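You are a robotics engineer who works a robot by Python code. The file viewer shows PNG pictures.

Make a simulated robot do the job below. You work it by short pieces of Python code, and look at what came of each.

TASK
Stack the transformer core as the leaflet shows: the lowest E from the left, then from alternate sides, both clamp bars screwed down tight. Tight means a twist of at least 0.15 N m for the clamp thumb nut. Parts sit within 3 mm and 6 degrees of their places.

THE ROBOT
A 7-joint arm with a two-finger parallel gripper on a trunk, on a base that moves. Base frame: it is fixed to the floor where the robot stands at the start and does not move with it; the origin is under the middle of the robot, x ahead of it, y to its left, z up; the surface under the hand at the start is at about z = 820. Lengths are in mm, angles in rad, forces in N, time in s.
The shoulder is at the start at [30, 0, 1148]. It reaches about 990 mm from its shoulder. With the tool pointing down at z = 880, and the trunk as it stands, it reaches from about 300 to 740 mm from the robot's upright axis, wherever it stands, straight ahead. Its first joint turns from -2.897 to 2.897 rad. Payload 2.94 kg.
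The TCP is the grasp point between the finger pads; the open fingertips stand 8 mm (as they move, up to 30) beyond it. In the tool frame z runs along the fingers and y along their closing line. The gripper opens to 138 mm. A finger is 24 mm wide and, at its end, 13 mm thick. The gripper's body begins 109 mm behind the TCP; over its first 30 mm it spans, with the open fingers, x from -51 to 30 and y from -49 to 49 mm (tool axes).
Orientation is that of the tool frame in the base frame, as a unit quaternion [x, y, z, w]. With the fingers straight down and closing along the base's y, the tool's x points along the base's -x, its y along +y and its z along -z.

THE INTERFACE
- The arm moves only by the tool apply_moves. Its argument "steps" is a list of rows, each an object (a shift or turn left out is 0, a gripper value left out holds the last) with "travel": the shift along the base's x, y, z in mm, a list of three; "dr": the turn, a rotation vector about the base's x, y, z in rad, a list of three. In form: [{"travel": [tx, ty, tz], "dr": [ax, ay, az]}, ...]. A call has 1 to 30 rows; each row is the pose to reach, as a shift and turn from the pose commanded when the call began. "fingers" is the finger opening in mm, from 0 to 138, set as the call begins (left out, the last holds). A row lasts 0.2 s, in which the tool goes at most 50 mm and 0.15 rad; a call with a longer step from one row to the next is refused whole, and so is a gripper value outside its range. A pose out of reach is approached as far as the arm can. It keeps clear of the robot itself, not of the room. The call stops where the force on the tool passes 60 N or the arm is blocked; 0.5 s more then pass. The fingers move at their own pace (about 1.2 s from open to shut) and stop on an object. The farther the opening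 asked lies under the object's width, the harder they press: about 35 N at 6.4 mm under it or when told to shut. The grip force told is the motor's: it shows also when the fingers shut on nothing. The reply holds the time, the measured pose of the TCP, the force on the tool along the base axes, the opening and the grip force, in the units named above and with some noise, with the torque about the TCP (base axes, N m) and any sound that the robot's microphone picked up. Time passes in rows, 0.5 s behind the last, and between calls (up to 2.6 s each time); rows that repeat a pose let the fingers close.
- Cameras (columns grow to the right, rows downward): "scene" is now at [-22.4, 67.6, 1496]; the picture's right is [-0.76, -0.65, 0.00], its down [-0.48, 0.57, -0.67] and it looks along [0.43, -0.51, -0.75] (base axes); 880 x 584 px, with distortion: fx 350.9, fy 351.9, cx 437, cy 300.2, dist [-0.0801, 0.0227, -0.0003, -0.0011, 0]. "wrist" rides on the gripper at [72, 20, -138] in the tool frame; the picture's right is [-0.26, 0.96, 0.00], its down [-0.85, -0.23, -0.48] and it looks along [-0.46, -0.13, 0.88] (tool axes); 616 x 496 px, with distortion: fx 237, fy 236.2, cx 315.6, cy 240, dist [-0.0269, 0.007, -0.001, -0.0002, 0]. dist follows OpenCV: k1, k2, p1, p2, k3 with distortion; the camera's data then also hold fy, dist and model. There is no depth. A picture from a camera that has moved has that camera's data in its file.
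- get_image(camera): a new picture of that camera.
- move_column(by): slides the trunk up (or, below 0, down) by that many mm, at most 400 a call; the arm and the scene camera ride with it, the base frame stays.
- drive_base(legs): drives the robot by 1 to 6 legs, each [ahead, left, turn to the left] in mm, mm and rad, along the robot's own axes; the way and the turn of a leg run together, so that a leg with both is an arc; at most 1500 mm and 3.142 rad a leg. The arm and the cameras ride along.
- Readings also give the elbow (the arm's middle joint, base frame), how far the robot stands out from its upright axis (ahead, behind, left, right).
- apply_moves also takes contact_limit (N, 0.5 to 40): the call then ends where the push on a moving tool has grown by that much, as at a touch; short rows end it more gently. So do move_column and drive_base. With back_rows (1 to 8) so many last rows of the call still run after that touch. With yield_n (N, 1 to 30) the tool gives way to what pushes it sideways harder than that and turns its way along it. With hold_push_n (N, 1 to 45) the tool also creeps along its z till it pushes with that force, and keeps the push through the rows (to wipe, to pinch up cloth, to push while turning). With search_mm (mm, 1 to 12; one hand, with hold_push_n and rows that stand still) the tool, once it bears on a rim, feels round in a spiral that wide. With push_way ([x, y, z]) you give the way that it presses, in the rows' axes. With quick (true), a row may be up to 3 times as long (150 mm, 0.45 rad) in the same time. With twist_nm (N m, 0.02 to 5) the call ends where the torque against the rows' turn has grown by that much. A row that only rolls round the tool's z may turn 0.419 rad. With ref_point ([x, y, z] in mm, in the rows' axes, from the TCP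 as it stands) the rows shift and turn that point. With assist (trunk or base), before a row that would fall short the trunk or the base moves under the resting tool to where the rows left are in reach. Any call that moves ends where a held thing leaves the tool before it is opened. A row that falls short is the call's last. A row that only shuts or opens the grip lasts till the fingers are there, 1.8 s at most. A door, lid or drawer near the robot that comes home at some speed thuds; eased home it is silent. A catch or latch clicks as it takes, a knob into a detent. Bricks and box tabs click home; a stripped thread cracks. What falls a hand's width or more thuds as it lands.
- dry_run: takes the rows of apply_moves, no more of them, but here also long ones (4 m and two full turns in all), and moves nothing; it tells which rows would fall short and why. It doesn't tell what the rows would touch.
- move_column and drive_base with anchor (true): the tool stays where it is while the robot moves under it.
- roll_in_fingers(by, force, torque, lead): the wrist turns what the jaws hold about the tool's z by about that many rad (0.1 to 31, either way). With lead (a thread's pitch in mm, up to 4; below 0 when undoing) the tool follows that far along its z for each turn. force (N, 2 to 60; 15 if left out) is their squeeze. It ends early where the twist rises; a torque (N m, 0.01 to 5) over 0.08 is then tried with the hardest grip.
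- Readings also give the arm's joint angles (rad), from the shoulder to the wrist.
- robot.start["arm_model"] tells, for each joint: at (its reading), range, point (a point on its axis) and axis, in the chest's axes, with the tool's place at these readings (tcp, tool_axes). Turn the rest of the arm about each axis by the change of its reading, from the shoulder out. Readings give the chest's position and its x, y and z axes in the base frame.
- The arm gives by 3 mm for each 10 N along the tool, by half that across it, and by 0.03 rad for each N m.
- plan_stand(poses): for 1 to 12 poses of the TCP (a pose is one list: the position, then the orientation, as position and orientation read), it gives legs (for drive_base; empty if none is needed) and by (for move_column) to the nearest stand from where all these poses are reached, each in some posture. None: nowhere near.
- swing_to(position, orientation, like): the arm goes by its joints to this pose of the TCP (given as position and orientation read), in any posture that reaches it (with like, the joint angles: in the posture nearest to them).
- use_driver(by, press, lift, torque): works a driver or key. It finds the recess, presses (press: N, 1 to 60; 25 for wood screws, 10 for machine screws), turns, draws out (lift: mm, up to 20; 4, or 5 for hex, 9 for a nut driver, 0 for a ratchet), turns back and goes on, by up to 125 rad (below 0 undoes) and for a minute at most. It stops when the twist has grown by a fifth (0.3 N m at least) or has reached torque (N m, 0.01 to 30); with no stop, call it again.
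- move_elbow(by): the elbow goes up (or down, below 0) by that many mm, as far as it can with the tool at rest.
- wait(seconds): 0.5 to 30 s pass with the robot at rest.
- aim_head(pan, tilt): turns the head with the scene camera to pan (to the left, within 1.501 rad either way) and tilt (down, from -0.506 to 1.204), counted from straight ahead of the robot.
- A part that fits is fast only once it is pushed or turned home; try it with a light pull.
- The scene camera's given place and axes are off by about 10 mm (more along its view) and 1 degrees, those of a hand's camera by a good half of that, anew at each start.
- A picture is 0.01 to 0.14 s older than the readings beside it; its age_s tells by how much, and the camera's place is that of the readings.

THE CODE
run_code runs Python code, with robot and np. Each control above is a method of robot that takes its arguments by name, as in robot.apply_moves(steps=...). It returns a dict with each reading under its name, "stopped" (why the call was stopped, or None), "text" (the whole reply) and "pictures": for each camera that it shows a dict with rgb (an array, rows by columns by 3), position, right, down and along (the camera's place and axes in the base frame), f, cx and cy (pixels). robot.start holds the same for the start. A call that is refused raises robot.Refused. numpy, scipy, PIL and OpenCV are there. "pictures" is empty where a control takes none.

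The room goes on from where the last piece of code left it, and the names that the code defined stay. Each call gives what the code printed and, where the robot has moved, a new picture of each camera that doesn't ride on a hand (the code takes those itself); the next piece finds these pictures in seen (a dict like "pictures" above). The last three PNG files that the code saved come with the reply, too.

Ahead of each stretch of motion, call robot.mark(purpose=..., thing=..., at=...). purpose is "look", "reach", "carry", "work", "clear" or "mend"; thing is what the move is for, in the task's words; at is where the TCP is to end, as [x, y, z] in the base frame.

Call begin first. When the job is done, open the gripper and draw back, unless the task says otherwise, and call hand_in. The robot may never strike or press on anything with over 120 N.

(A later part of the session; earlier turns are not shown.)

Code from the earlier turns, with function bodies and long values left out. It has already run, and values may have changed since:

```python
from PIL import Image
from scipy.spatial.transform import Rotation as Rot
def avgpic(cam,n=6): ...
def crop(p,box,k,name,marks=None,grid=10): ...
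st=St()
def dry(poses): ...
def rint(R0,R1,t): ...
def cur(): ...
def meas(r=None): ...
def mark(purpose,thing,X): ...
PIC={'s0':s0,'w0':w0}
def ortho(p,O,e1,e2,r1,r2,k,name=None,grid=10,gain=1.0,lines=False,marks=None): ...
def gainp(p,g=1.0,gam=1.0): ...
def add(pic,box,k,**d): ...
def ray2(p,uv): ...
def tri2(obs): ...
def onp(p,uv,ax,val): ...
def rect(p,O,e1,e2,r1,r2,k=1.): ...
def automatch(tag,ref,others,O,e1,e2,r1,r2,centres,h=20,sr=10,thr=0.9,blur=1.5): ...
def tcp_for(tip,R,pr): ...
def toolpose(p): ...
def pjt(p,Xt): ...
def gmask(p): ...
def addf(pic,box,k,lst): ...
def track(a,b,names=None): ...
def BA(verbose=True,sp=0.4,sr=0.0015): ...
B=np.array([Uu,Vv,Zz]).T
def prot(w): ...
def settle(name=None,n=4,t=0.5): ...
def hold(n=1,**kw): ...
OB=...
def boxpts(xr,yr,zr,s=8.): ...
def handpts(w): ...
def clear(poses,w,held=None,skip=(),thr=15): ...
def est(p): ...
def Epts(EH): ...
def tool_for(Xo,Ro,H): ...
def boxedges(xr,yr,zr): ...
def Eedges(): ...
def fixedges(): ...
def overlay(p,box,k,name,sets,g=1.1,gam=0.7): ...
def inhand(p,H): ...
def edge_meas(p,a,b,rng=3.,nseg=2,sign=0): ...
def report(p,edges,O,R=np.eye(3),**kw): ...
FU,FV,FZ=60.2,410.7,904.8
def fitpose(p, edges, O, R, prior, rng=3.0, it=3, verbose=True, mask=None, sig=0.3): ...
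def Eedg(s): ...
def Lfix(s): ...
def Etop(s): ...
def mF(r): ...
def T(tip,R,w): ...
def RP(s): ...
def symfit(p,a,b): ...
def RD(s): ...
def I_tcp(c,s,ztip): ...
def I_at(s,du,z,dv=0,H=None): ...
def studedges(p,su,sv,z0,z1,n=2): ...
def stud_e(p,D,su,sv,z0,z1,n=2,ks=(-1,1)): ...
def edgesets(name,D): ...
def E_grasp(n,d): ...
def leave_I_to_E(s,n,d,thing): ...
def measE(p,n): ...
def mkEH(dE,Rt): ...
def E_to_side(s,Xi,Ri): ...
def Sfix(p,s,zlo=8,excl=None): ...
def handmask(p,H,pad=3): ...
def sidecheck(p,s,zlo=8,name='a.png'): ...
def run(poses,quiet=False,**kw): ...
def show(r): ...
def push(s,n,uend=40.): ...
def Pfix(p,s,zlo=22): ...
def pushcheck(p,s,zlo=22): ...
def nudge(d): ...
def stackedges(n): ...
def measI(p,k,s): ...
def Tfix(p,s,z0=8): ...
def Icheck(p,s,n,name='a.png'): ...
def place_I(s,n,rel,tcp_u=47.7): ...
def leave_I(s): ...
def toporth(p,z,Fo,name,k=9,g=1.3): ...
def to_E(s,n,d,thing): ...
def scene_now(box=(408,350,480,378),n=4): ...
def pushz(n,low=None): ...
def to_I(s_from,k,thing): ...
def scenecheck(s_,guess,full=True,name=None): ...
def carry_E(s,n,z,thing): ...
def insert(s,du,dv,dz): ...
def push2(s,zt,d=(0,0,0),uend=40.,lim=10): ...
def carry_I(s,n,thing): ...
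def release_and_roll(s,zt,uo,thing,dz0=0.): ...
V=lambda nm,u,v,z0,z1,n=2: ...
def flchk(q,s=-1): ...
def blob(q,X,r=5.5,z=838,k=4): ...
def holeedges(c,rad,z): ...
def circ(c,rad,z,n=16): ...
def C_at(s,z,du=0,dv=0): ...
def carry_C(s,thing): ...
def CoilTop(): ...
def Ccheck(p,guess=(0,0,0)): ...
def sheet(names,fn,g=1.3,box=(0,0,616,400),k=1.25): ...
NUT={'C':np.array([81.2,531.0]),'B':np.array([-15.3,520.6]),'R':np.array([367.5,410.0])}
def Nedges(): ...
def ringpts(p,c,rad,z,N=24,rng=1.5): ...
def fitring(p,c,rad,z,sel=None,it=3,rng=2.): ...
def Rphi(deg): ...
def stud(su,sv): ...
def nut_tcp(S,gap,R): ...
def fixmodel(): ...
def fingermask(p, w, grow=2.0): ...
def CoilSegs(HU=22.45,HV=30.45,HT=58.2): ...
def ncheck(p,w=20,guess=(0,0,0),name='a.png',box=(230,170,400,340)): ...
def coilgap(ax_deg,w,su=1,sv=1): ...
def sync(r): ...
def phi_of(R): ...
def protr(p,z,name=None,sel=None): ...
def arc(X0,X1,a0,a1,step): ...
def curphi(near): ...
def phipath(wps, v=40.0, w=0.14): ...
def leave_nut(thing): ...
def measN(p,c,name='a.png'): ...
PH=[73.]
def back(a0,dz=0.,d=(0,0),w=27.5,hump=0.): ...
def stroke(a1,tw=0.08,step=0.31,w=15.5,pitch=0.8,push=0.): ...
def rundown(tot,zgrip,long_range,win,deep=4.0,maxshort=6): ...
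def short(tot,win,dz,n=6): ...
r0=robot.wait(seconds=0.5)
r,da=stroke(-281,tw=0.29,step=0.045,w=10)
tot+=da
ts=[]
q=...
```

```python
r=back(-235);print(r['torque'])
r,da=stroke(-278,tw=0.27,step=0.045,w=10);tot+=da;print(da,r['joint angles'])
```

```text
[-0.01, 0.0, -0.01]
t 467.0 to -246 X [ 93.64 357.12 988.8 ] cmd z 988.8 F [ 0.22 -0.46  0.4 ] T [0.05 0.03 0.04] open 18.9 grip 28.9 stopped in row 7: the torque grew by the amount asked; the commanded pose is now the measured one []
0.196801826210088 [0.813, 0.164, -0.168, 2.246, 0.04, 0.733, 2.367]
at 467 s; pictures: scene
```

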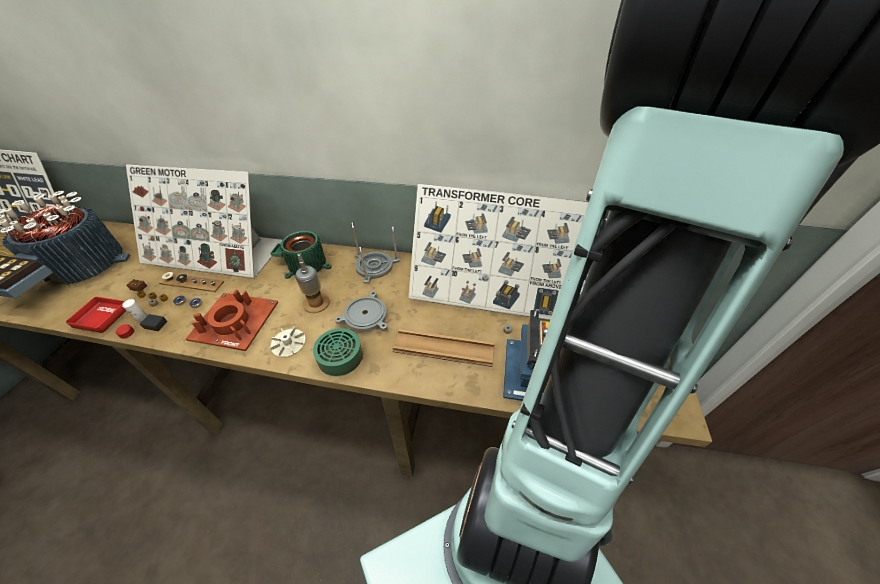

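```python
OB['nut++']=((FU+22,FU+42),(FV+42,FV+62),(FZ+50,FZ+62));OB['nut+-']=((FU+22,FU+42),(FV-62,FV-42),(FZ+50,FZ+62))
s=avgpic('scene',4);print('nutB by scene',onp(s,(507.3,327.8),2,832));crop(gainp(s,1.1,0.8),(480,300,540,350),10,'b.png')
X0,R0=cur();a0=PH[0];Xg=np.r_[NUT['B'],826.4+prot(20)];ag=-115
pl=phipath([(X0+[0,0,34],a0+4,12),([20,470,1030],a0+62,50),(np.r_[Xg[:2]+[0,2],1015],ag-28,35),(Xg+[0,1,70],ag,20),(Xg+[0,0,24],ag,0)])
clear(pl[1:],33,thr=18);clear([(Xg,Rphi(ag))]*2,33,thr=18) if 0 else None
sv_=(st.X.copy(),st.R.copy());st.X=B@pl[-1][0];st.R=B@pl[-1][1];clear([(Xg,Rphi(ag))],33,thr=25);st.X,st.R=sv_
dry(pl)
```

```text
nutB by scene [-15.37 520.32 832.  ]
clear: {'ped': (17.6, 18, 'hand'), 'shelf': (13.1, 18, 'hand'), 'stud+1-1': (14.0, 0, 'hand'), 'barL': (9.4, 18, 'hand'), 'nut+-': (9.8, 0, 'hand')} 19 rows
clear: {'table': (5.6, 0, 'hand'), 'plate': (6.3, 0, 'hand'), 'ped': (17.6, 0, 'hand'), 'shelf': (11.9, 0, 'hand'), 'stud-1+1': (10.1, 0, 'hand'), 'stack': (20.8, 0, 'hand'), 'barL': (9.4, 0, 'hand')} 1 rows
every row is in reach
at 467 s; pictures: scene, b.png
```

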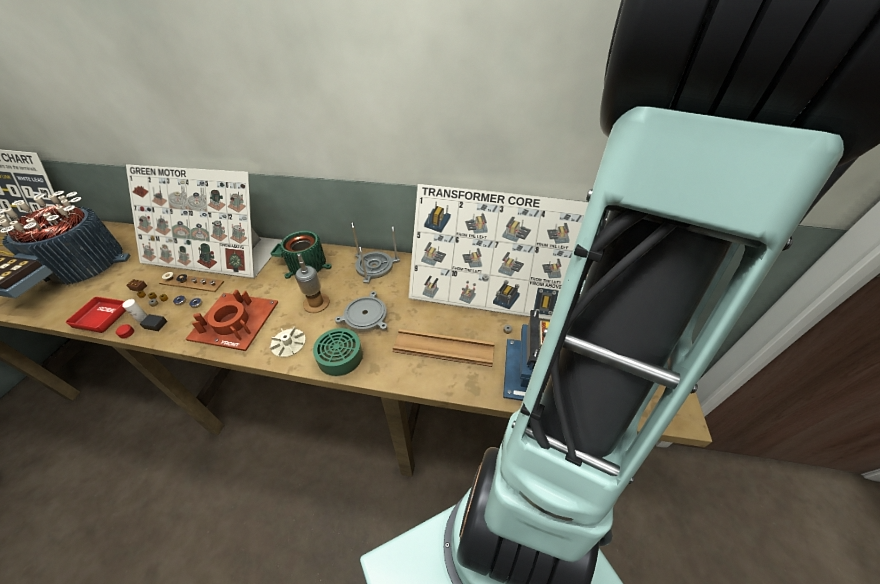

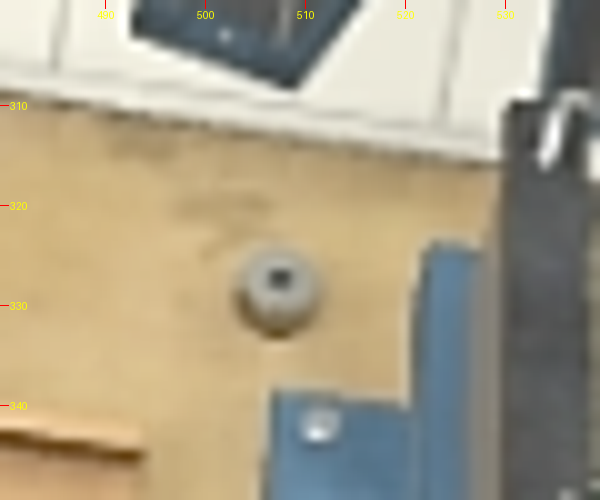

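```python
mark('clear','clamp thumb nut 2',X0+[0,0,25])
r=run([(X0,R0)],fingers=33,quiet=True)
mark('reach','clamp thumb nut 3',Xg)
r=run(pl);print(r['stopped'],r['joint angles'])
p=settle();PIC['n3a']=p
h=measN(p,NUT['B'])
```

```text
t 472.0 X [-15.14 521.45 879.5 ] dX [0.16 0.85 0.06] dR [-0.004, -0.002, -0.001] F [ 0.96  0.22 -0.8 ] T [-0.    0.04 -0.02] open 33.1 grip 0.1 
None [0.82, 0.698, 0.22, 1.789, -0.229, 0.682, 0.611]
None tool [-12.84 520.8  879.66] tool-cmd [2.46 0.2  0.22] rot mrad [-2.71 -4.38 -1.61] read-cmd [0.16 0.85 0.26] F [-0.   0.5  0.8] T [ 0.04 -0.01  0.02] open 33.1 grip 0.0
(array([-13.52, 519.57]), np.float64(11.200087327120887), 21, np.float64(0.44582140902872286)) (array([-12.44, 520.95]), np.float64(3.13598206648359), 24, np.float64(0.11891660295253464))
in hand [-0.33 -0.05 47.66] bench [  0.4    0.15 -47.66]
at 472 s; pictures: scene, a.png
```

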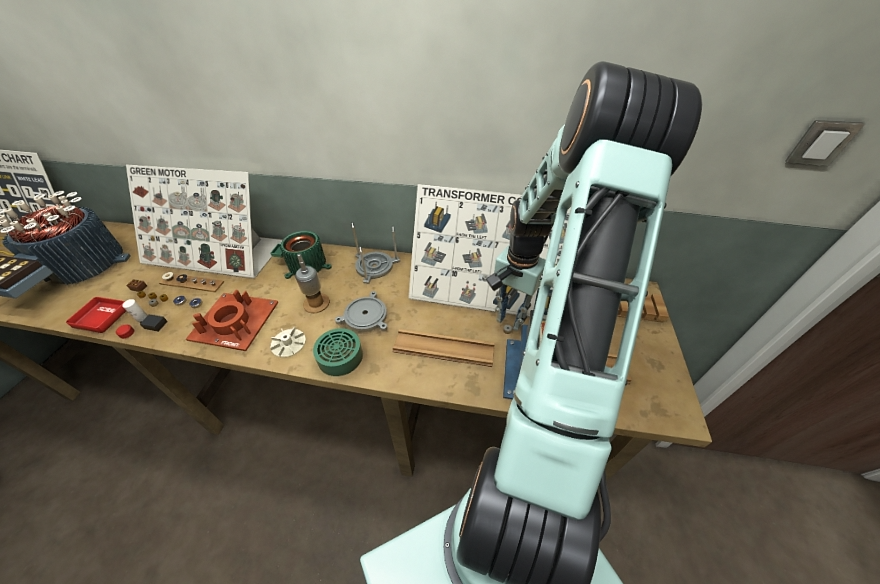

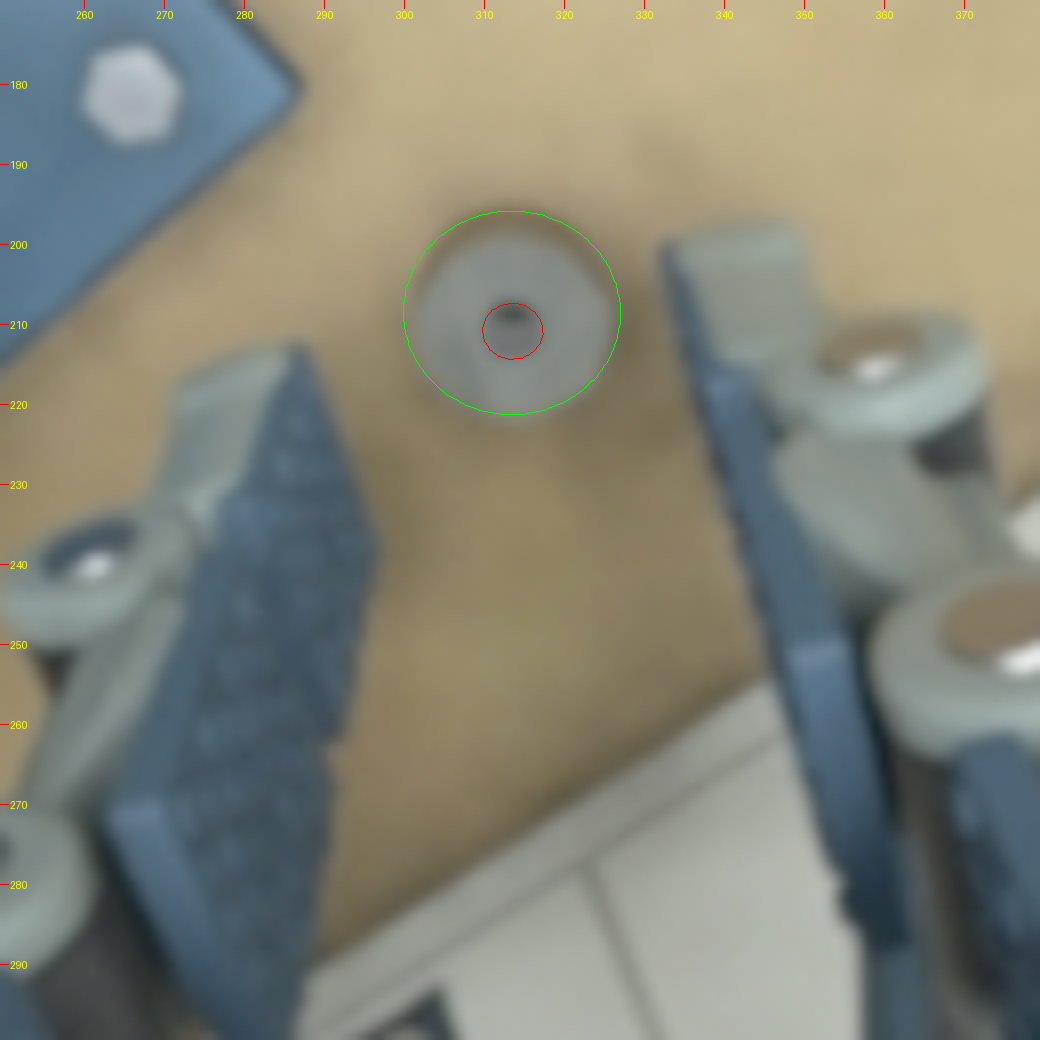

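```python
Xt,Rt=toolpose(p);st.R=B@rint(Rt,meas()[1],0.5)
X0,R0=cur();Rg=Rphi(ag)
r=run([(X0+[0,0,-z],Rg) for z in (6,14,20.5,23.3,24)]);print(r['stopped'])
p=settle(t=0.5);PIC['n3b']=p
h=measN(p,toolpose(p)[0][:2])
if abs(h[0])<1.3 and abs(h[1])<3 and 22<h[2]<24.6:
    r=hold(1,fingers=13);print(r['opening'],r['gripper_force'])
```

```text
t 473.7 X [-15.42 521.49 855.8 ] dX [-0.12  0.89  0.36] dR [0.006, 0.001, 0.001] F [ 0.76  0.82 -0.2 ] T [-0.01  0.02  0.01] open 33.1 grip 0.1 
None
None tool [-16.4  520.51 855.33] tool-cmd [-1.1  -0.09 -0.11] rot mrad [ 6.7  -0.91 -0.43] read-cmd [-0.14  0.75  0.66] F [ 0.26  0.82 -0.1 ] T [ 0.01 -0.   -0.01] open 33.1 grip 0.0
(array([-15.4 , 520.13]), np.float64(10.049213067359302), 24, np.float64(0.08542238725403595)) (array([-15.37, 520.12]), np.float64(3.1554502462148677), 20, np.float64(0.07296591159056233))
in hand [ 0.07 -1.15 23.33] bench [  1.04  -0.39 -23.33]
t 475.0 X [-15.3  521.33 856.2 ] dX [0.   0.73 0.76] dR [0.006, 0.001, 0.001] F [0.19 0.05 0.03] T [-0.   -0.01  0.  ] open 18.8 grip 27.4 
18.8 27.4
at 475 s; pictures: scene, a.png
```

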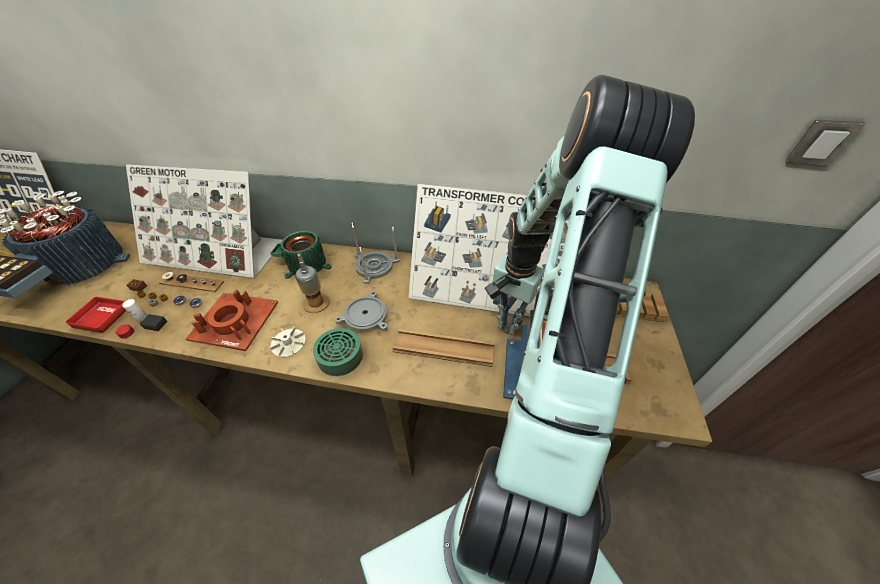

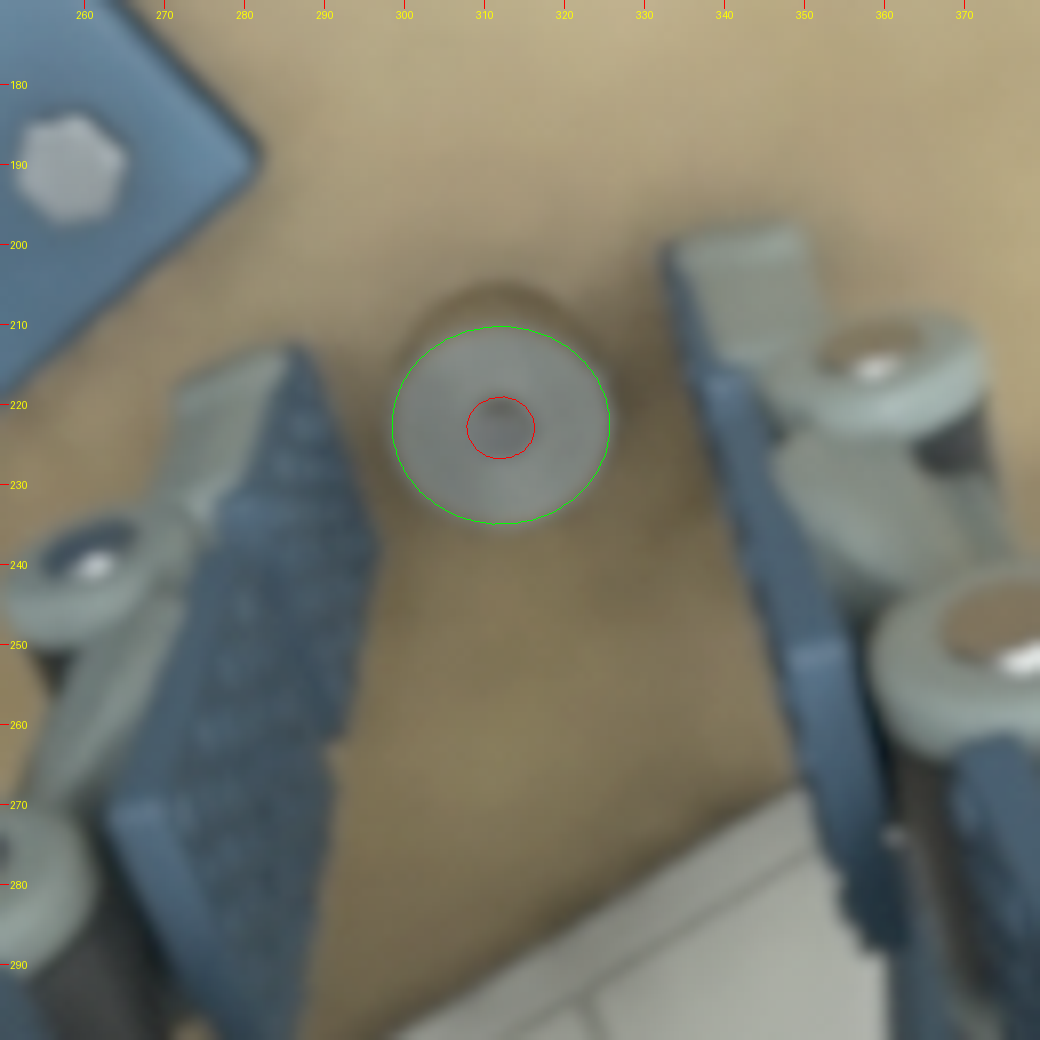

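```python
NH=np.array([0.07,0,23.5])
X0,R0=cur();aq=10;Rq=Rphi(aq);S=stud(-1,1);Xq=nut_tcp(S,4,Rq)
pl=phipath([(X0+[0,0,55],ag+8,25),(np.r_[X0[0]+2,X0[1]-4,1020],-40,35),(np.r_[Xq[:2],1032],aq,18),(Xq,aq,0)],v=38);pl=pl[:-1]+[((pl[-2][0]+3*pl[-1][0])/4,Rq),pl[-1]]
clear(pl,20,NH+boxpts((-10,10),(-10,10),(0,12)),thr=18)
mark('carry','clamp thumb nut 3',nut_tcp(S,-11.6,Rq))
r=run(pl);print(r['stopped'],r['joint angles'])
p=settle(t=0.8,n=6);PIC['n3d']=p
Fo,Fr=ncheck(p,box=(230,110,450,330))
```

```text
clear: {'table': (7.3, 0, 'held'), 'plate': (12.1, 0, 'hand'), 'shelf': (16.5, 0, 'hand'), 'coil': (15.9, 19, 'held'), 'stud-1+1': (3.5, 19, 'held'), 'barL': (10.0, 0, 'hand')} 20 rows
t 479.3 X [  27.32  463.05 1008.4 ] dX [-0.81  0.56 -0.4 ] dR [-0.001, -0.004, 0.001] F [-0.86  0.48 -0.4 ] T [-0.01 -0.01 -0.01] open 18.8 grip 26.8 
None [1.445, 0.463, 0.859, 1.927, -0.429, 0.949, -1.48]
None tool [  26.68  463.42 1008.83] tool-cmd [-1.45  0.93  0.03] rot mrad [-3.74 -0.68  1.44] read-cmd [-0.95  0.58 -0.1 ] F [ 0.02  0.64 -0.4 ] T [-0.02  0.03 -0.02] open 18.8 grip 26.3
  d [ 0.89 -0.72 -0.22] mrad [2.12 1.6  0.03] sd [0.19 0.23 0.37] [3.38 2.83 2.64] rms 0.31
   [('tR', -0.23), ('tR', -0.21), ('tR', -0.21), ('tR', -0.27), ('tR', -0.21), ('tR', -0.13), ('tR', -0.11), ('tR', -0.23), ('tR', -0.25), ('tR', -0.22), ('tL', 0.29), ('tL', 0.3), ('tL', 0.34), ('tL', 0.33), ('tL', 0.26), ('tL', 0.26), ('tL', 0.25), ('tL', 0.26), ('tL', 0.31), ('tL', 0.35), ('tN', -0.11), ('tN', 0.41), ('tN', 0.47), ('tN', 0.43), ('tN', 0.36), ('tN', 0.37), ('tN', 0.59), ('tN', 0.14), ('tF', 0.04), ('tF', -0.22), ('tF', -0.35), ('tF', -0.4), ('tF', -0.43), ('tF', -0.48), ('tF', -0.31), ('tF', -0.21)]
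nut in hand [ 0.27  0.05 23.5 ] bottom rel [-32.77  52.53  68.56] by cmd [-31.79  51.79  68.5 ]
at 480 s; pictures: scene, a.png
```

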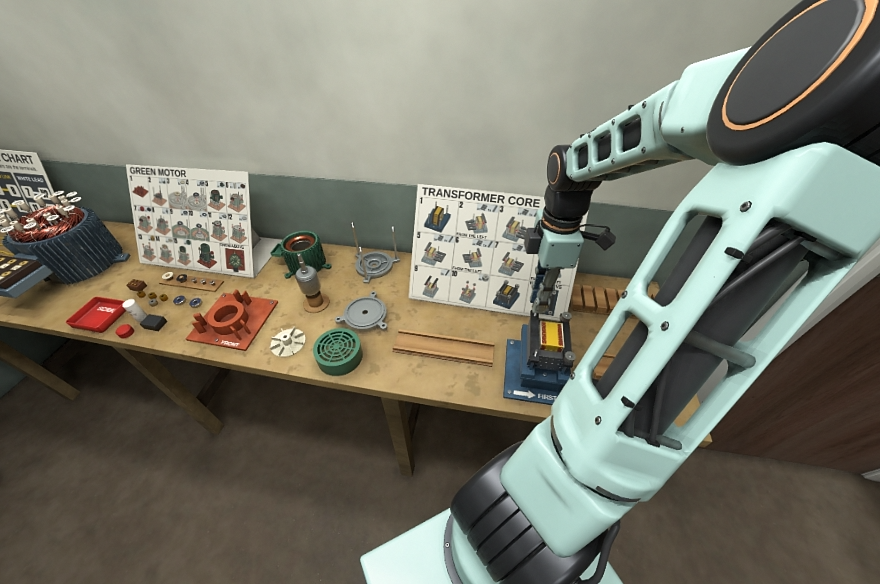

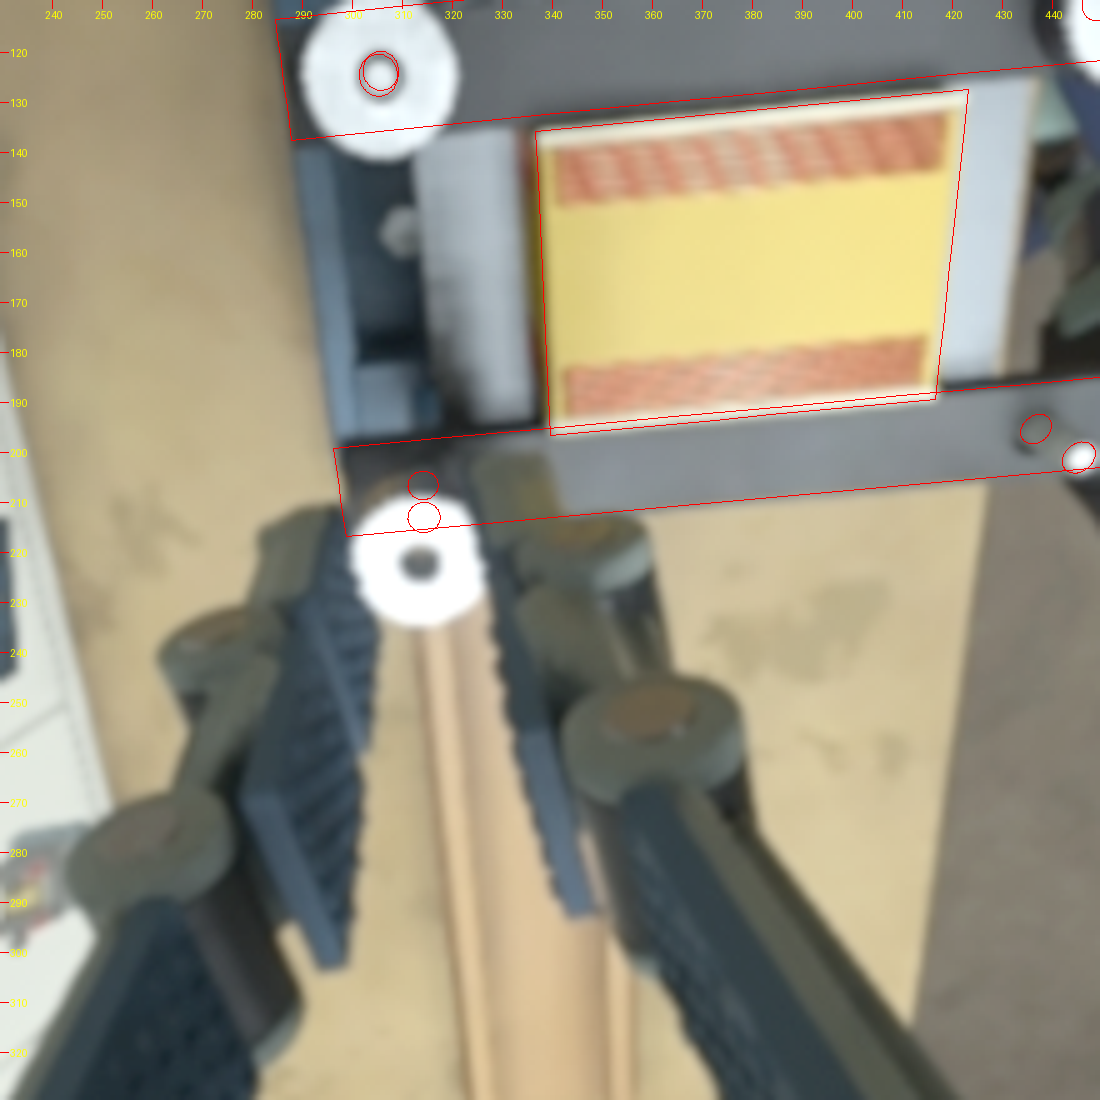

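```python
X0,R0=cur();d=np.array([0.4,-0.6,0])
r=run([(X0+d+[0,0,-z],R0) for z in (0.5,2,3.5,5,7,9.5,12,13.5,14.3,15,15.7,16.4,17.1)],contact_limit=3);print(r['stopped'])
p=settle(t=0.5,n=6);PIC['n3e']=p
Fo,Fr=ncheck(p,box=(230,110,450,330))
```

```text
t 482.7 X [ 29.17 461.43 996.3 ] dX [ 0.64 -0.45  0.  ] dR [-0.001, -0.004, 0.001] F [-0.06 -0.92  0.5 ] T [-0.05 -0.05  0.04] open 18.4 grip 26.7 STOP stopped in row 10: the force on the tool changed by as much as was asked; the commanded pose now lies on the row's line, as far along as the tool got
stopped in row 10: the force on the tool changed by as much as was asked; the commanded pose now lies on the row's line, as far along as the tool got
None tool [ 27.8  462.13 994.41] tool-cmd [-0.73  0.25 -1.89] rot mrad [-5.37 -2.09  1.5 ] read-cmd [ 0.66 -0.31  0.  ] F [ 0.65 -2.52  0.  ] T [-0.04  0.01 -0.01] open 18.4 grip 26.4
  d [ 0.47 -0.58  1.56] mrad [2.1  2.24 0.74] sd [0.23 0.24 0.38] [3.35 3.51 2.66] rms 0.32
   [('tR', -0.3), ('tR', -0.34), ('tR', -0.24), ('tR', -0.17), ('tR', -0.25), ('tR', -0.32), ('tR', -0.23), ('tR', -0.17), ('tR', -0.15), ('tR', -0.23), ('tL', 0.45), ('tL', 0.43), ('tL', 0.37), ('tL', 0.35), ('tL', 0.32), ('tL', 0.35), ('tL', 0.4), ('tL', 0.41), ('tL', 0.37), ('tL', 0.3), ('tN', -0.11), ('tN', 0.36), ('tN', 0.39), ('tN', 0.31), ('tN', 0.41), ('tN', 0.51), ('tN', 0.37), ('tN', 0.01), ('tF', -0.2), ('tF', -0.3), ('tF', -0.28), ('tF', -0.38), ('tF', -0.35), ('tF', -0.27), ('tF', -0.07)]
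nut in hand [-0.57 -0.11 23.5 ] bottom rel [-32.73  51.72  54.26] by cmd [-32.25  51.2   56.  ]
at 483 s; pictures: scene, a.png
```

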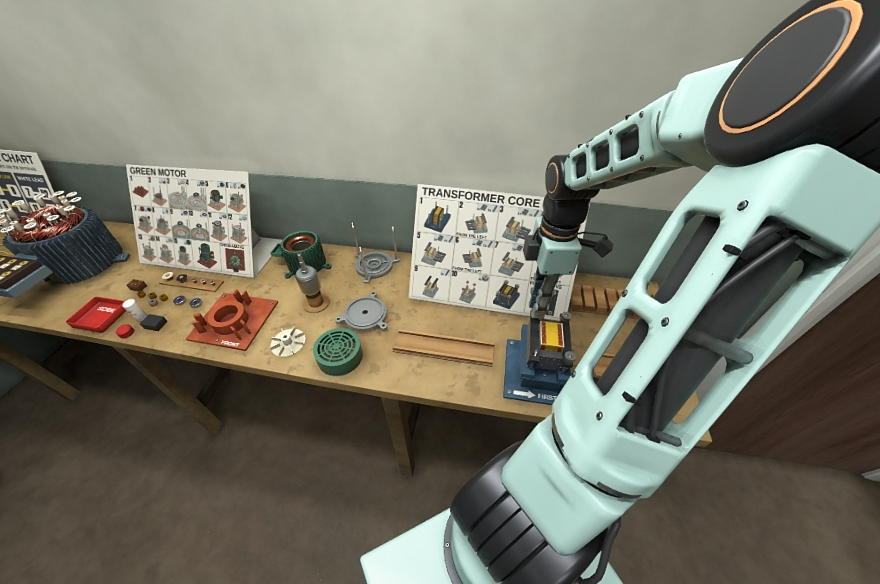

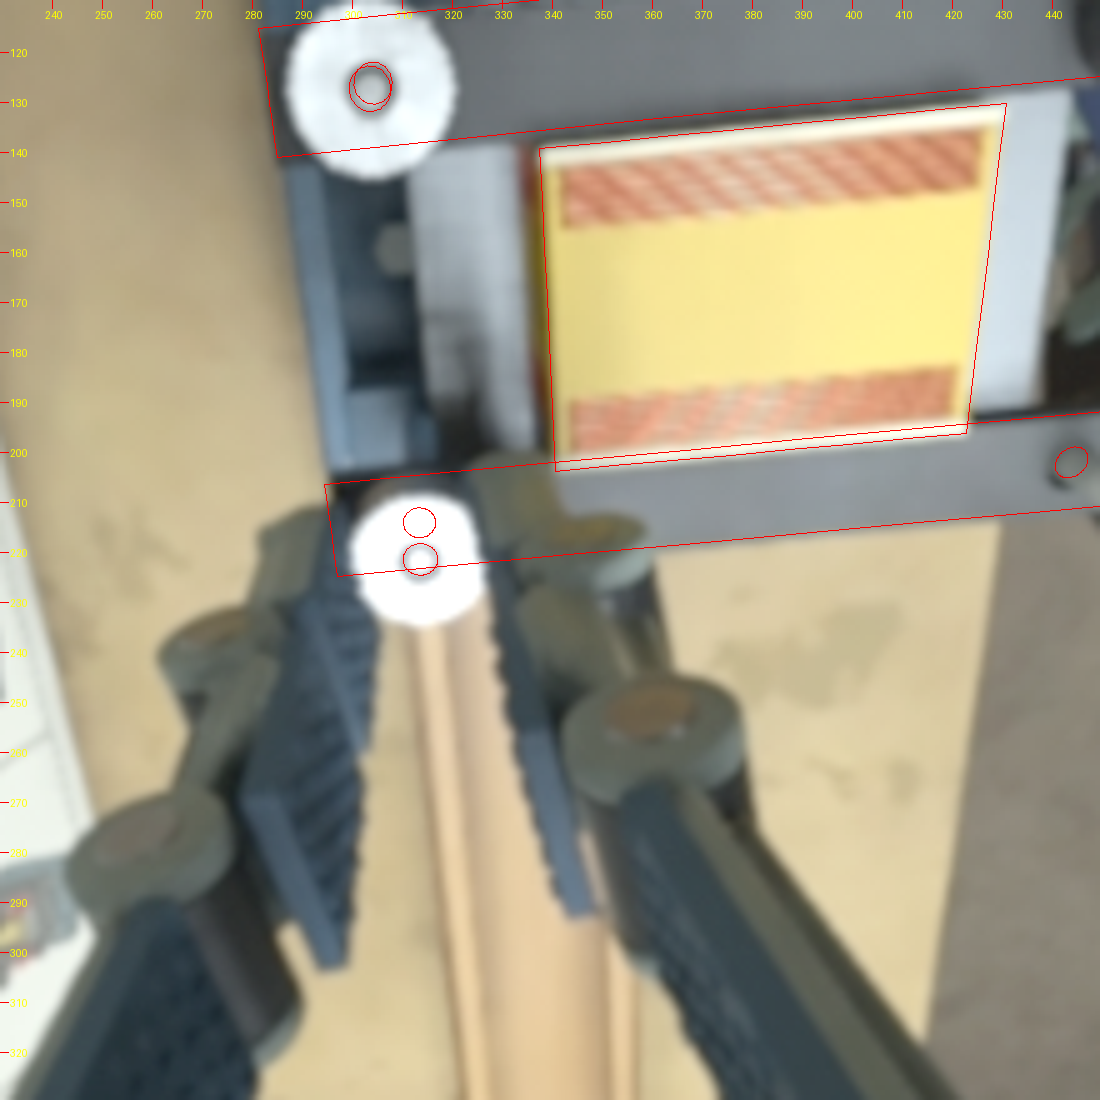

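```python
PH[0]=aq;Z0=cur()[0][2];zg=Z0-0.5
mark('work','clamp thumb nut 3',cur()[0]-[0,0,3])
def seq(steps,tot):
    for a0,a1,z in steps:
        r=back(a0,dz=z-cur()[0][2],hump=1.2)
        if r['stopped']: return r,tot
        r,da=stroke(a1);tot+=da
        if r['stopped']: return r,tot
    return r,tot
r,tot=stroke(-272,tw=0.1,w=None,push=0.7);print(r['joint angles'])
if not r['stopped']: r,tot=seq([(72,-272,zg),(72,-272,zg-0.2),(72,-102,zg-0.5)],tot)
print(tot,r['joint angles'])
if not r['stopped']: r,tot=short(tot,(-17,-102),-3.4,n=5)
print(tot,r['joint angles'])
```

```text
t 487.0 to -272 X [ 28.03 461.95 992.5 ] cmd z 995.0 F [ 2.69 -1.73  3.2 ] T [-0.06 -0.03  0.  ] open 18.4 grip 27.0  []
[0.586, 0.363, -0.192, 1.943, 0.084, 0.848, 3.002]
t 496.6 to -272 X [ 28.45 461.89 992.9 ] cmd z 995.0 F [2.96 0.73 0.8 ] T [-0.03  0.    0.03] open 20.0 grip 19.2  []
t 505.5 to -272 X [ 28.87 461.83 991.7 ] cmd z 994.8 F [ 0.69 -2.24  0.4 ] T [-0.02 -0.    0.04] open 18.3 grip 17.4  []
t 512.7 to -102 X [ 29.43 462.75 993.6 ] cmd z 994.9 F [ 2.78 -0.03 -0.6 ] T [-0.03 -0.03  0.01] open 20.0 grip 20.0  []
19.978075344192586 [1.026, 0.368, 0.325, 1.951, -0.157, 0.841, 0.241]
t 516.2 to -102 X [ 29.28 463.27 989.  ] cmd z 991.3 F [ 2.17  1.77 -0.3 ] T [ 0.06 -0.04  0.  ] open 20.1 grip 20.3  []
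t 519.7 to -102 X [ 27.76 463.63 988.4 ] cmd z 991.1 F [1.71 3.05 0.  ] T [ 0.06 -0.07  0.07] open 19.9 grip 19.6  []
t 523.2 to -68 X [ 27.98 463.17 988.5 ] cmd z 988.5 F [ 1.36  0.02 -0.4 ] T [ 0.03  0.01 -0.07] open 18.4 grip 17.7 stopped in row 5: the torque grew by the amount asked; the commanded pose is now the measured one []
23.829210774774136 [1.129, 0.394, 0.449, 1.953, -0.222, 0.84, -0.307]
at 523 s; pictures: scene
```

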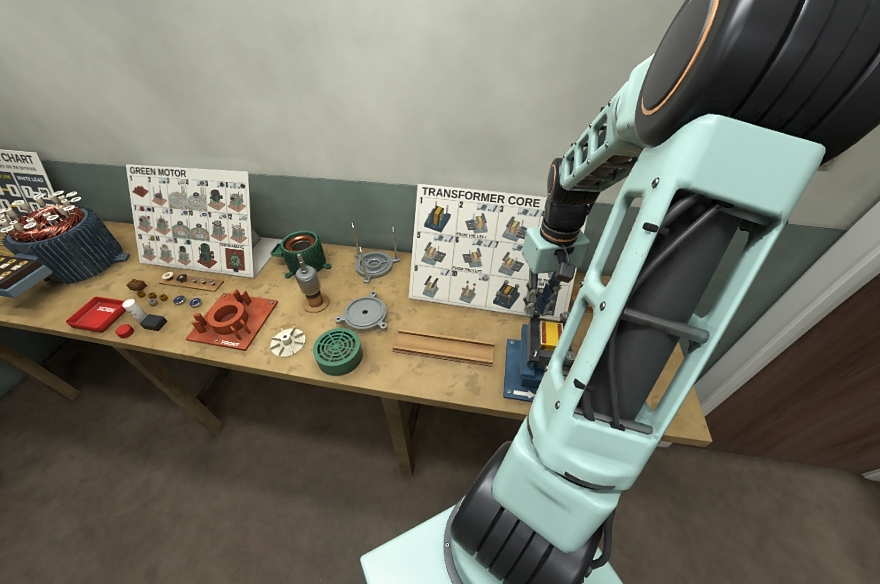

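```python
r,da=stroke(-104,tw=0.27,step=0.045,w=10);tot+=da;print(da,r['joint angles'])
```

```text
t 528.1 to -103 X [ 28.48 463.17 988.4 ] cmd z 988.4 F [ 3.66  1.13 -0.2 ] T [-0.01 -0.06  0.23] open 18.8 grip 34.5  []
0.6189501935082871 [1.005, 0.377, 0.302, 1.95, -0.15, 0.833, 0.25]
at 528 s; pictures: scene
```

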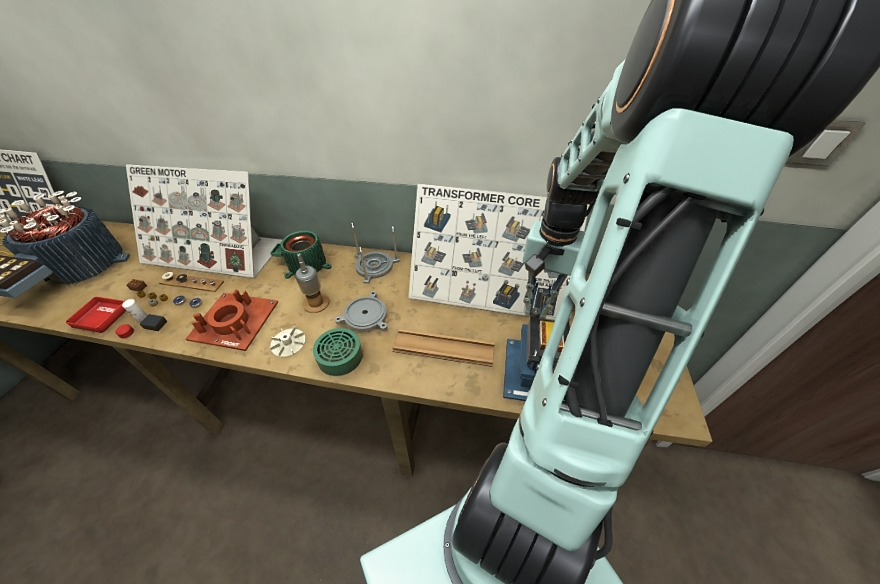

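```python
for k,uv in [('w0',(358,127)),('w0',(336,85)),('w0',(428,108))]:
    print(k,uv,[onp(PIC[k],uv,2,z).round(0) for z in (0,300,500)])
sL=PIC['sL'];print('bench leg',onp(sL,(511,574),2,0),onp(sL,(382,415),2,0),onp(sL,(315,332),2,0))
s=avgpic('scene',4);print(onp(s,(404,474),2,0),onp(s,(215,431),2,0))
sheet(['i12','n2f','w0','n2a'],'a.png',box=(300,0,616,300),k=2.2)
def pose7(X,R): return [float(a) for a in B@np.array(X,float)]+[float(a) for a in Rot.from_matrix(B@R).as_quat()]
P=[pose7([-990,435,855],Rphi(-90)),pose7([-990,435,1000],Rphi(-90)),pose7([28,359,1010],Rphi(0)),pose7([28,359,988],Rphi(-120))]
r=robot.plan_stand(poses=P);print(r['text'])
r=robot.plan_stand(poses=P[:2]);print(r['text'])
```

```text
w0 (358, 127) [array([-68., 205.,   0.]), array([-14., 210., 300.]), array([ 22., 213., 500.])]
w0 (336, 85) [array([120.,  73.,   0.]), array([134., 106., 300.]), array([143., 129., 500.])]
w0 (428, 108) [array([-368.,  -14.,    0.]), array([-250.,   38.,  300.]), array([-171.,   72.,  500.])]
bench leg [-287.15  366.08    0.  ] [-1181.4    378.22     0.  ] [-2021.1    377.92     0.  ]
[-309.68  368.5     0.  ] [-1199.68   375.99     0.  ]
legs: [[375.0, 375.0, 0.0]]
by: 0.0
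legs: [[375.0, 375.0, 0.0]]
by: 0.0
at 528 s; pictures: scene, a.png
```

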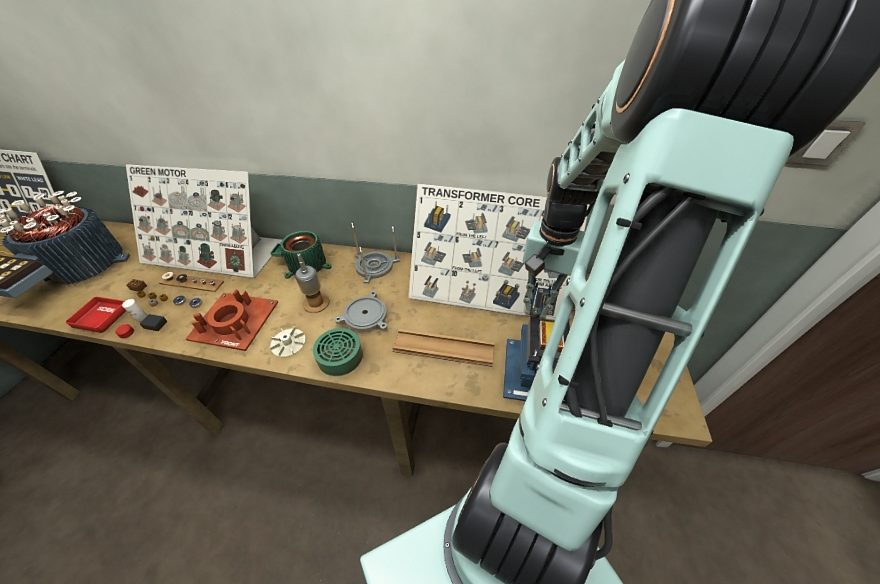

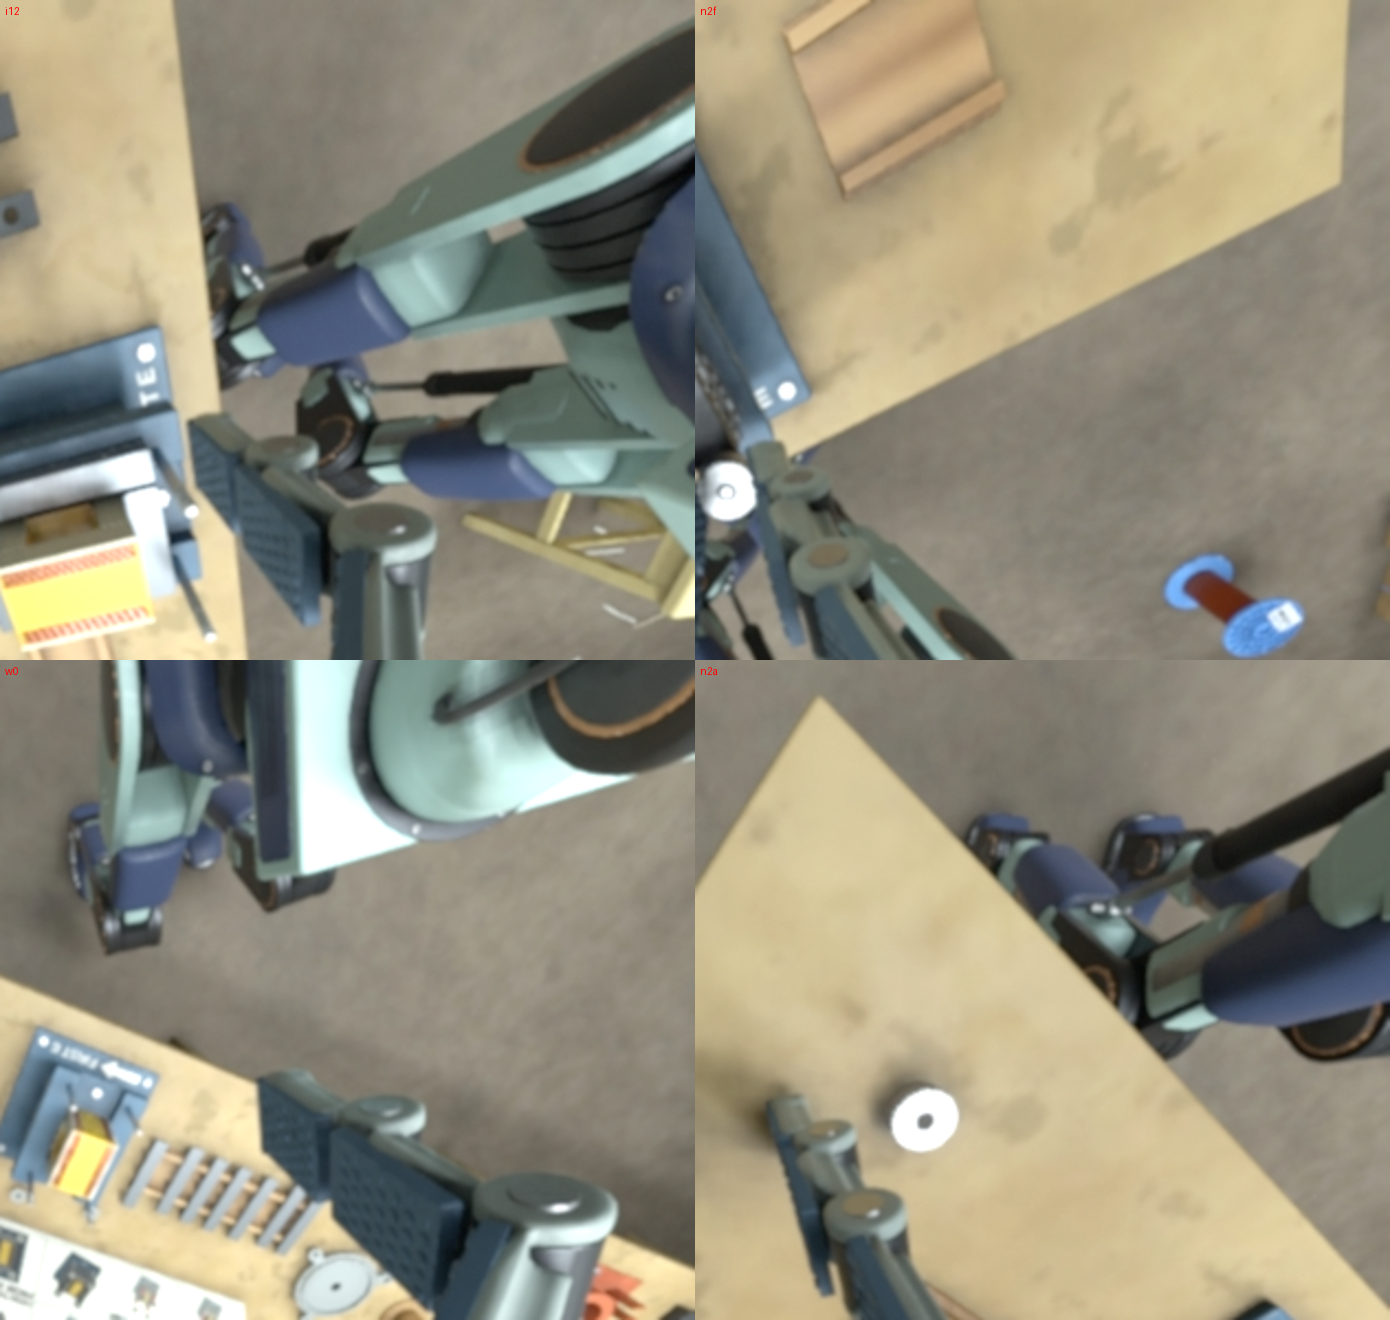

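```python
q=PIC['i12'];print('yellow foot',onp(q,(511,236),2,0),onp(q,(608,280),2,0),onp(q,(608,280),2,400))
q=PIC['i7hover'];print('yellow',onp(q,(517,241),2,0),'spool',onp(q,(563,352),2,0))
print('spool',onp(sL,(52,482),2,0),'debris',onp(sL,(180,460),2,0),onp(sL,(90,555),2,0),'cabinet',onp(sL,(150,405),2,0),onp(sL,(255,358),2,0))
for k in ['i12','i7hover','c5','n1b']:
    pass
ims=[ortho(gainp(PIC[k],1.3,0.8),[0,0,0],[1,0,0],[0,1,0],(-1500,400),(-900,450),0.42,None,grid=200) for k in ['i12','w0','sL','n1b']]
W_=Image.new('RGB',(2*ims[0].width,2*ims[0].height))
for i,im in enumerate(ims): W_.paste(im,((i%2)*im.width,(i//2)*im.height))
W_.save('a.png')
```

```text
yellow foot [-688.32 -508.62    0.  ] [-1204.27 -1158.87     0.  ] [-716.4 -616.9  400. ]
yellow [-692.94 -516.96    0.  ] spool [-1817.13  -996.68     0.  ]
spool [-1811.82 -1002.56     0.  ] debris [-1562.88  -514.24     0.  ] [-1340.74  -858.56     0.  ] cabinet [-2031.09  -596.93     0.  ] [-2029.75   -17.71     0.  ]
at 528 s; pictures: a.png
```

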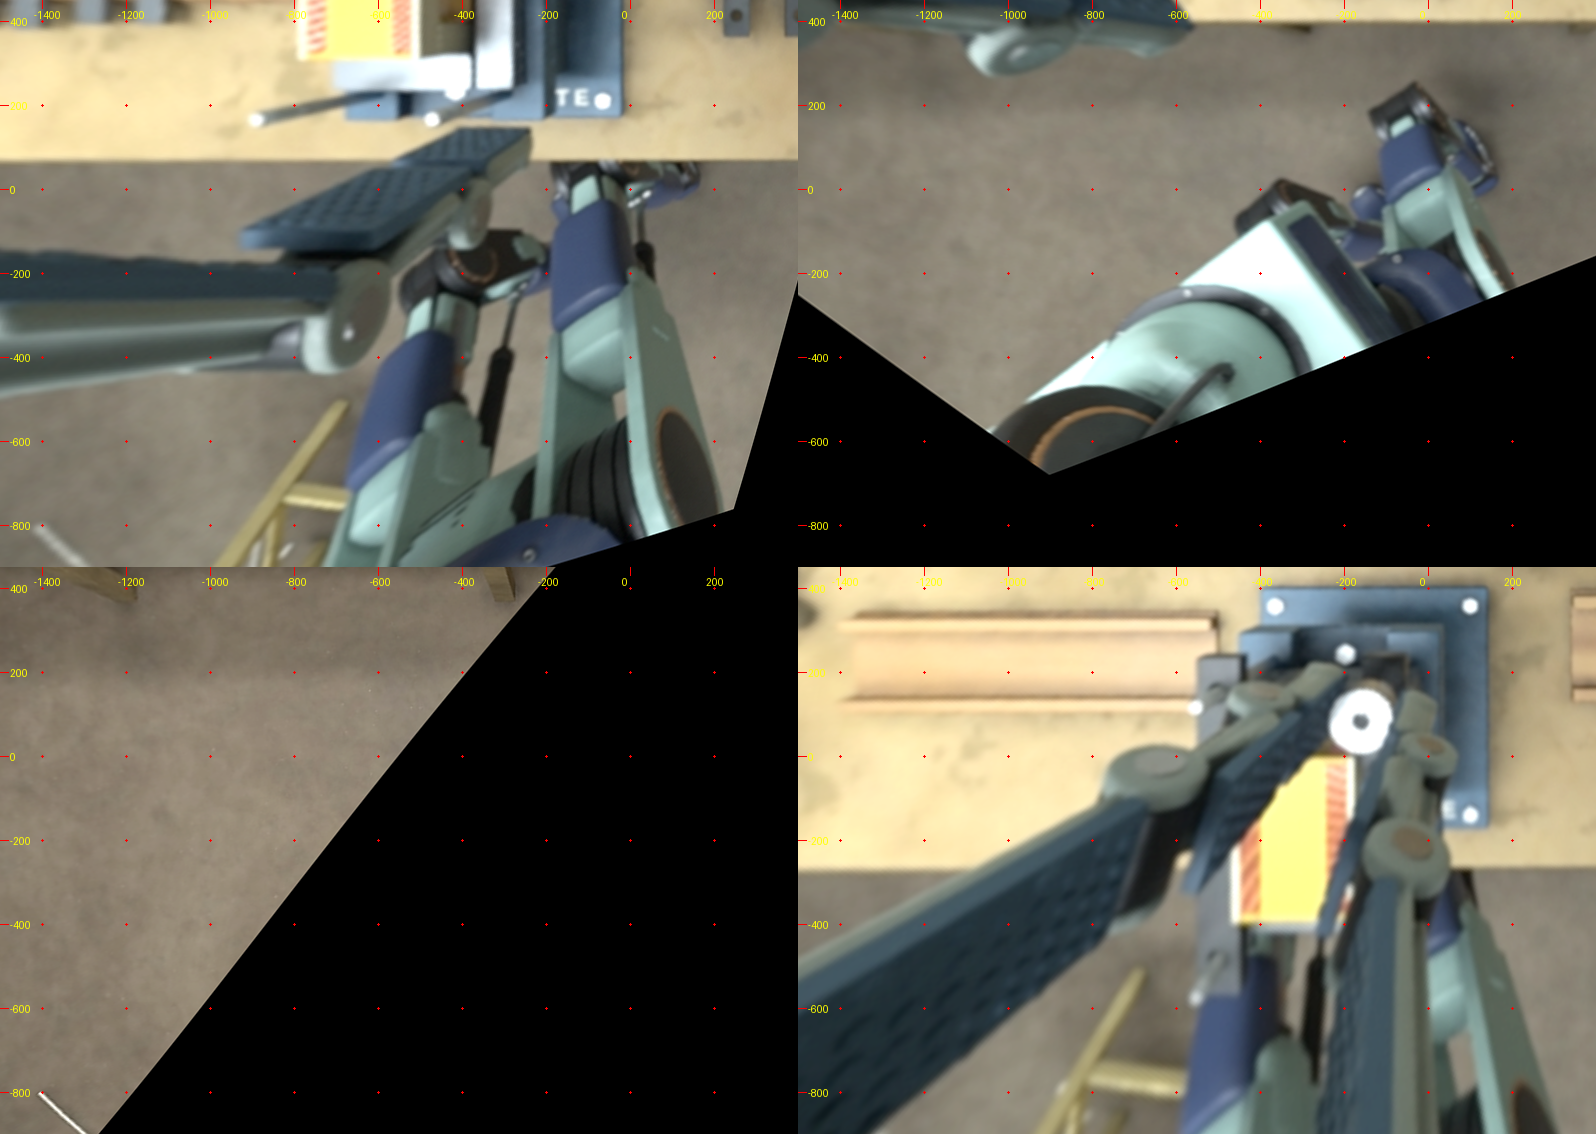

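```python
X0,R0=cur()
Xl=np.array([5,440,1055.])
mark('clear','clamp thumb nut 3',Xl)
pl=[(X0,R0)]+phipath([(X0+[0,0,36],-102,14),(Xl,-95,0)],v=32)
clear(pl[2:],33,thr=15)
r=run(pl,fingers=33)
if not r['stopped']:
    d=B@np.array([-490.,0,0])
    robot.mark(purpose='reach',thing='clamp thumb nut 4',at=[float(a) for a in B@np.array([-990,435,855.])])
    r=robot.drive_base(legs=[[float(d[0]),float(d[1]),0.0]]);print(r['text']);sync(r);print(cur()[0],phi_of(cur()[1]))
```

```text
clear: {'coil': (11.4, 0, 'hand'), 'stud-1+1': (13.3, 0, 'hand')} 4 rows
t 530.2 X [   5.7   439.08 1055.8 ] dX [ 0.7  -0.92  0.8 ] dR [-0.003, -0.003, 0.01] F [ 0.12 -0.16  0.2 ] T [-0.04 -0.    0.01] open 32.5 grip 0.1 
clock: 534.3
position: [648.9, 119.9, 1054.3]
orientation: [0.353, 0.936, 0.0, -0.001]
wrist_force: [0.2, 0.7, 0.0]
torque: [0.02, 0.0, 0.01]
opening: 32.5
gripper_force: 0.1
joint angles: [1.014, 0.216, 0.349, 1.957, -0.089, 0.986, 0.105]
elbow: [399.3, 302.5, 1493.2]
trunk travel left (down, up): [-368.0, 85.0]
robot x, y, heading: [302.9, 388.1, 0.001]
stands out: [402.0, 283.0, 283.0, 325.0]
chest position: [301.4, 387.7, 1148.6]
chest axes: [[1.0, 0.0046, -0.0001], [-0.0046, 1.0, -0.0001], [0.0001, 0.0001, 1.0]]
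head pan, tilt: [-0.45, 0.799]
[-486.66  445.65 1054.3 ] -94.27664361026508
at 534 s; pictures: scene
```

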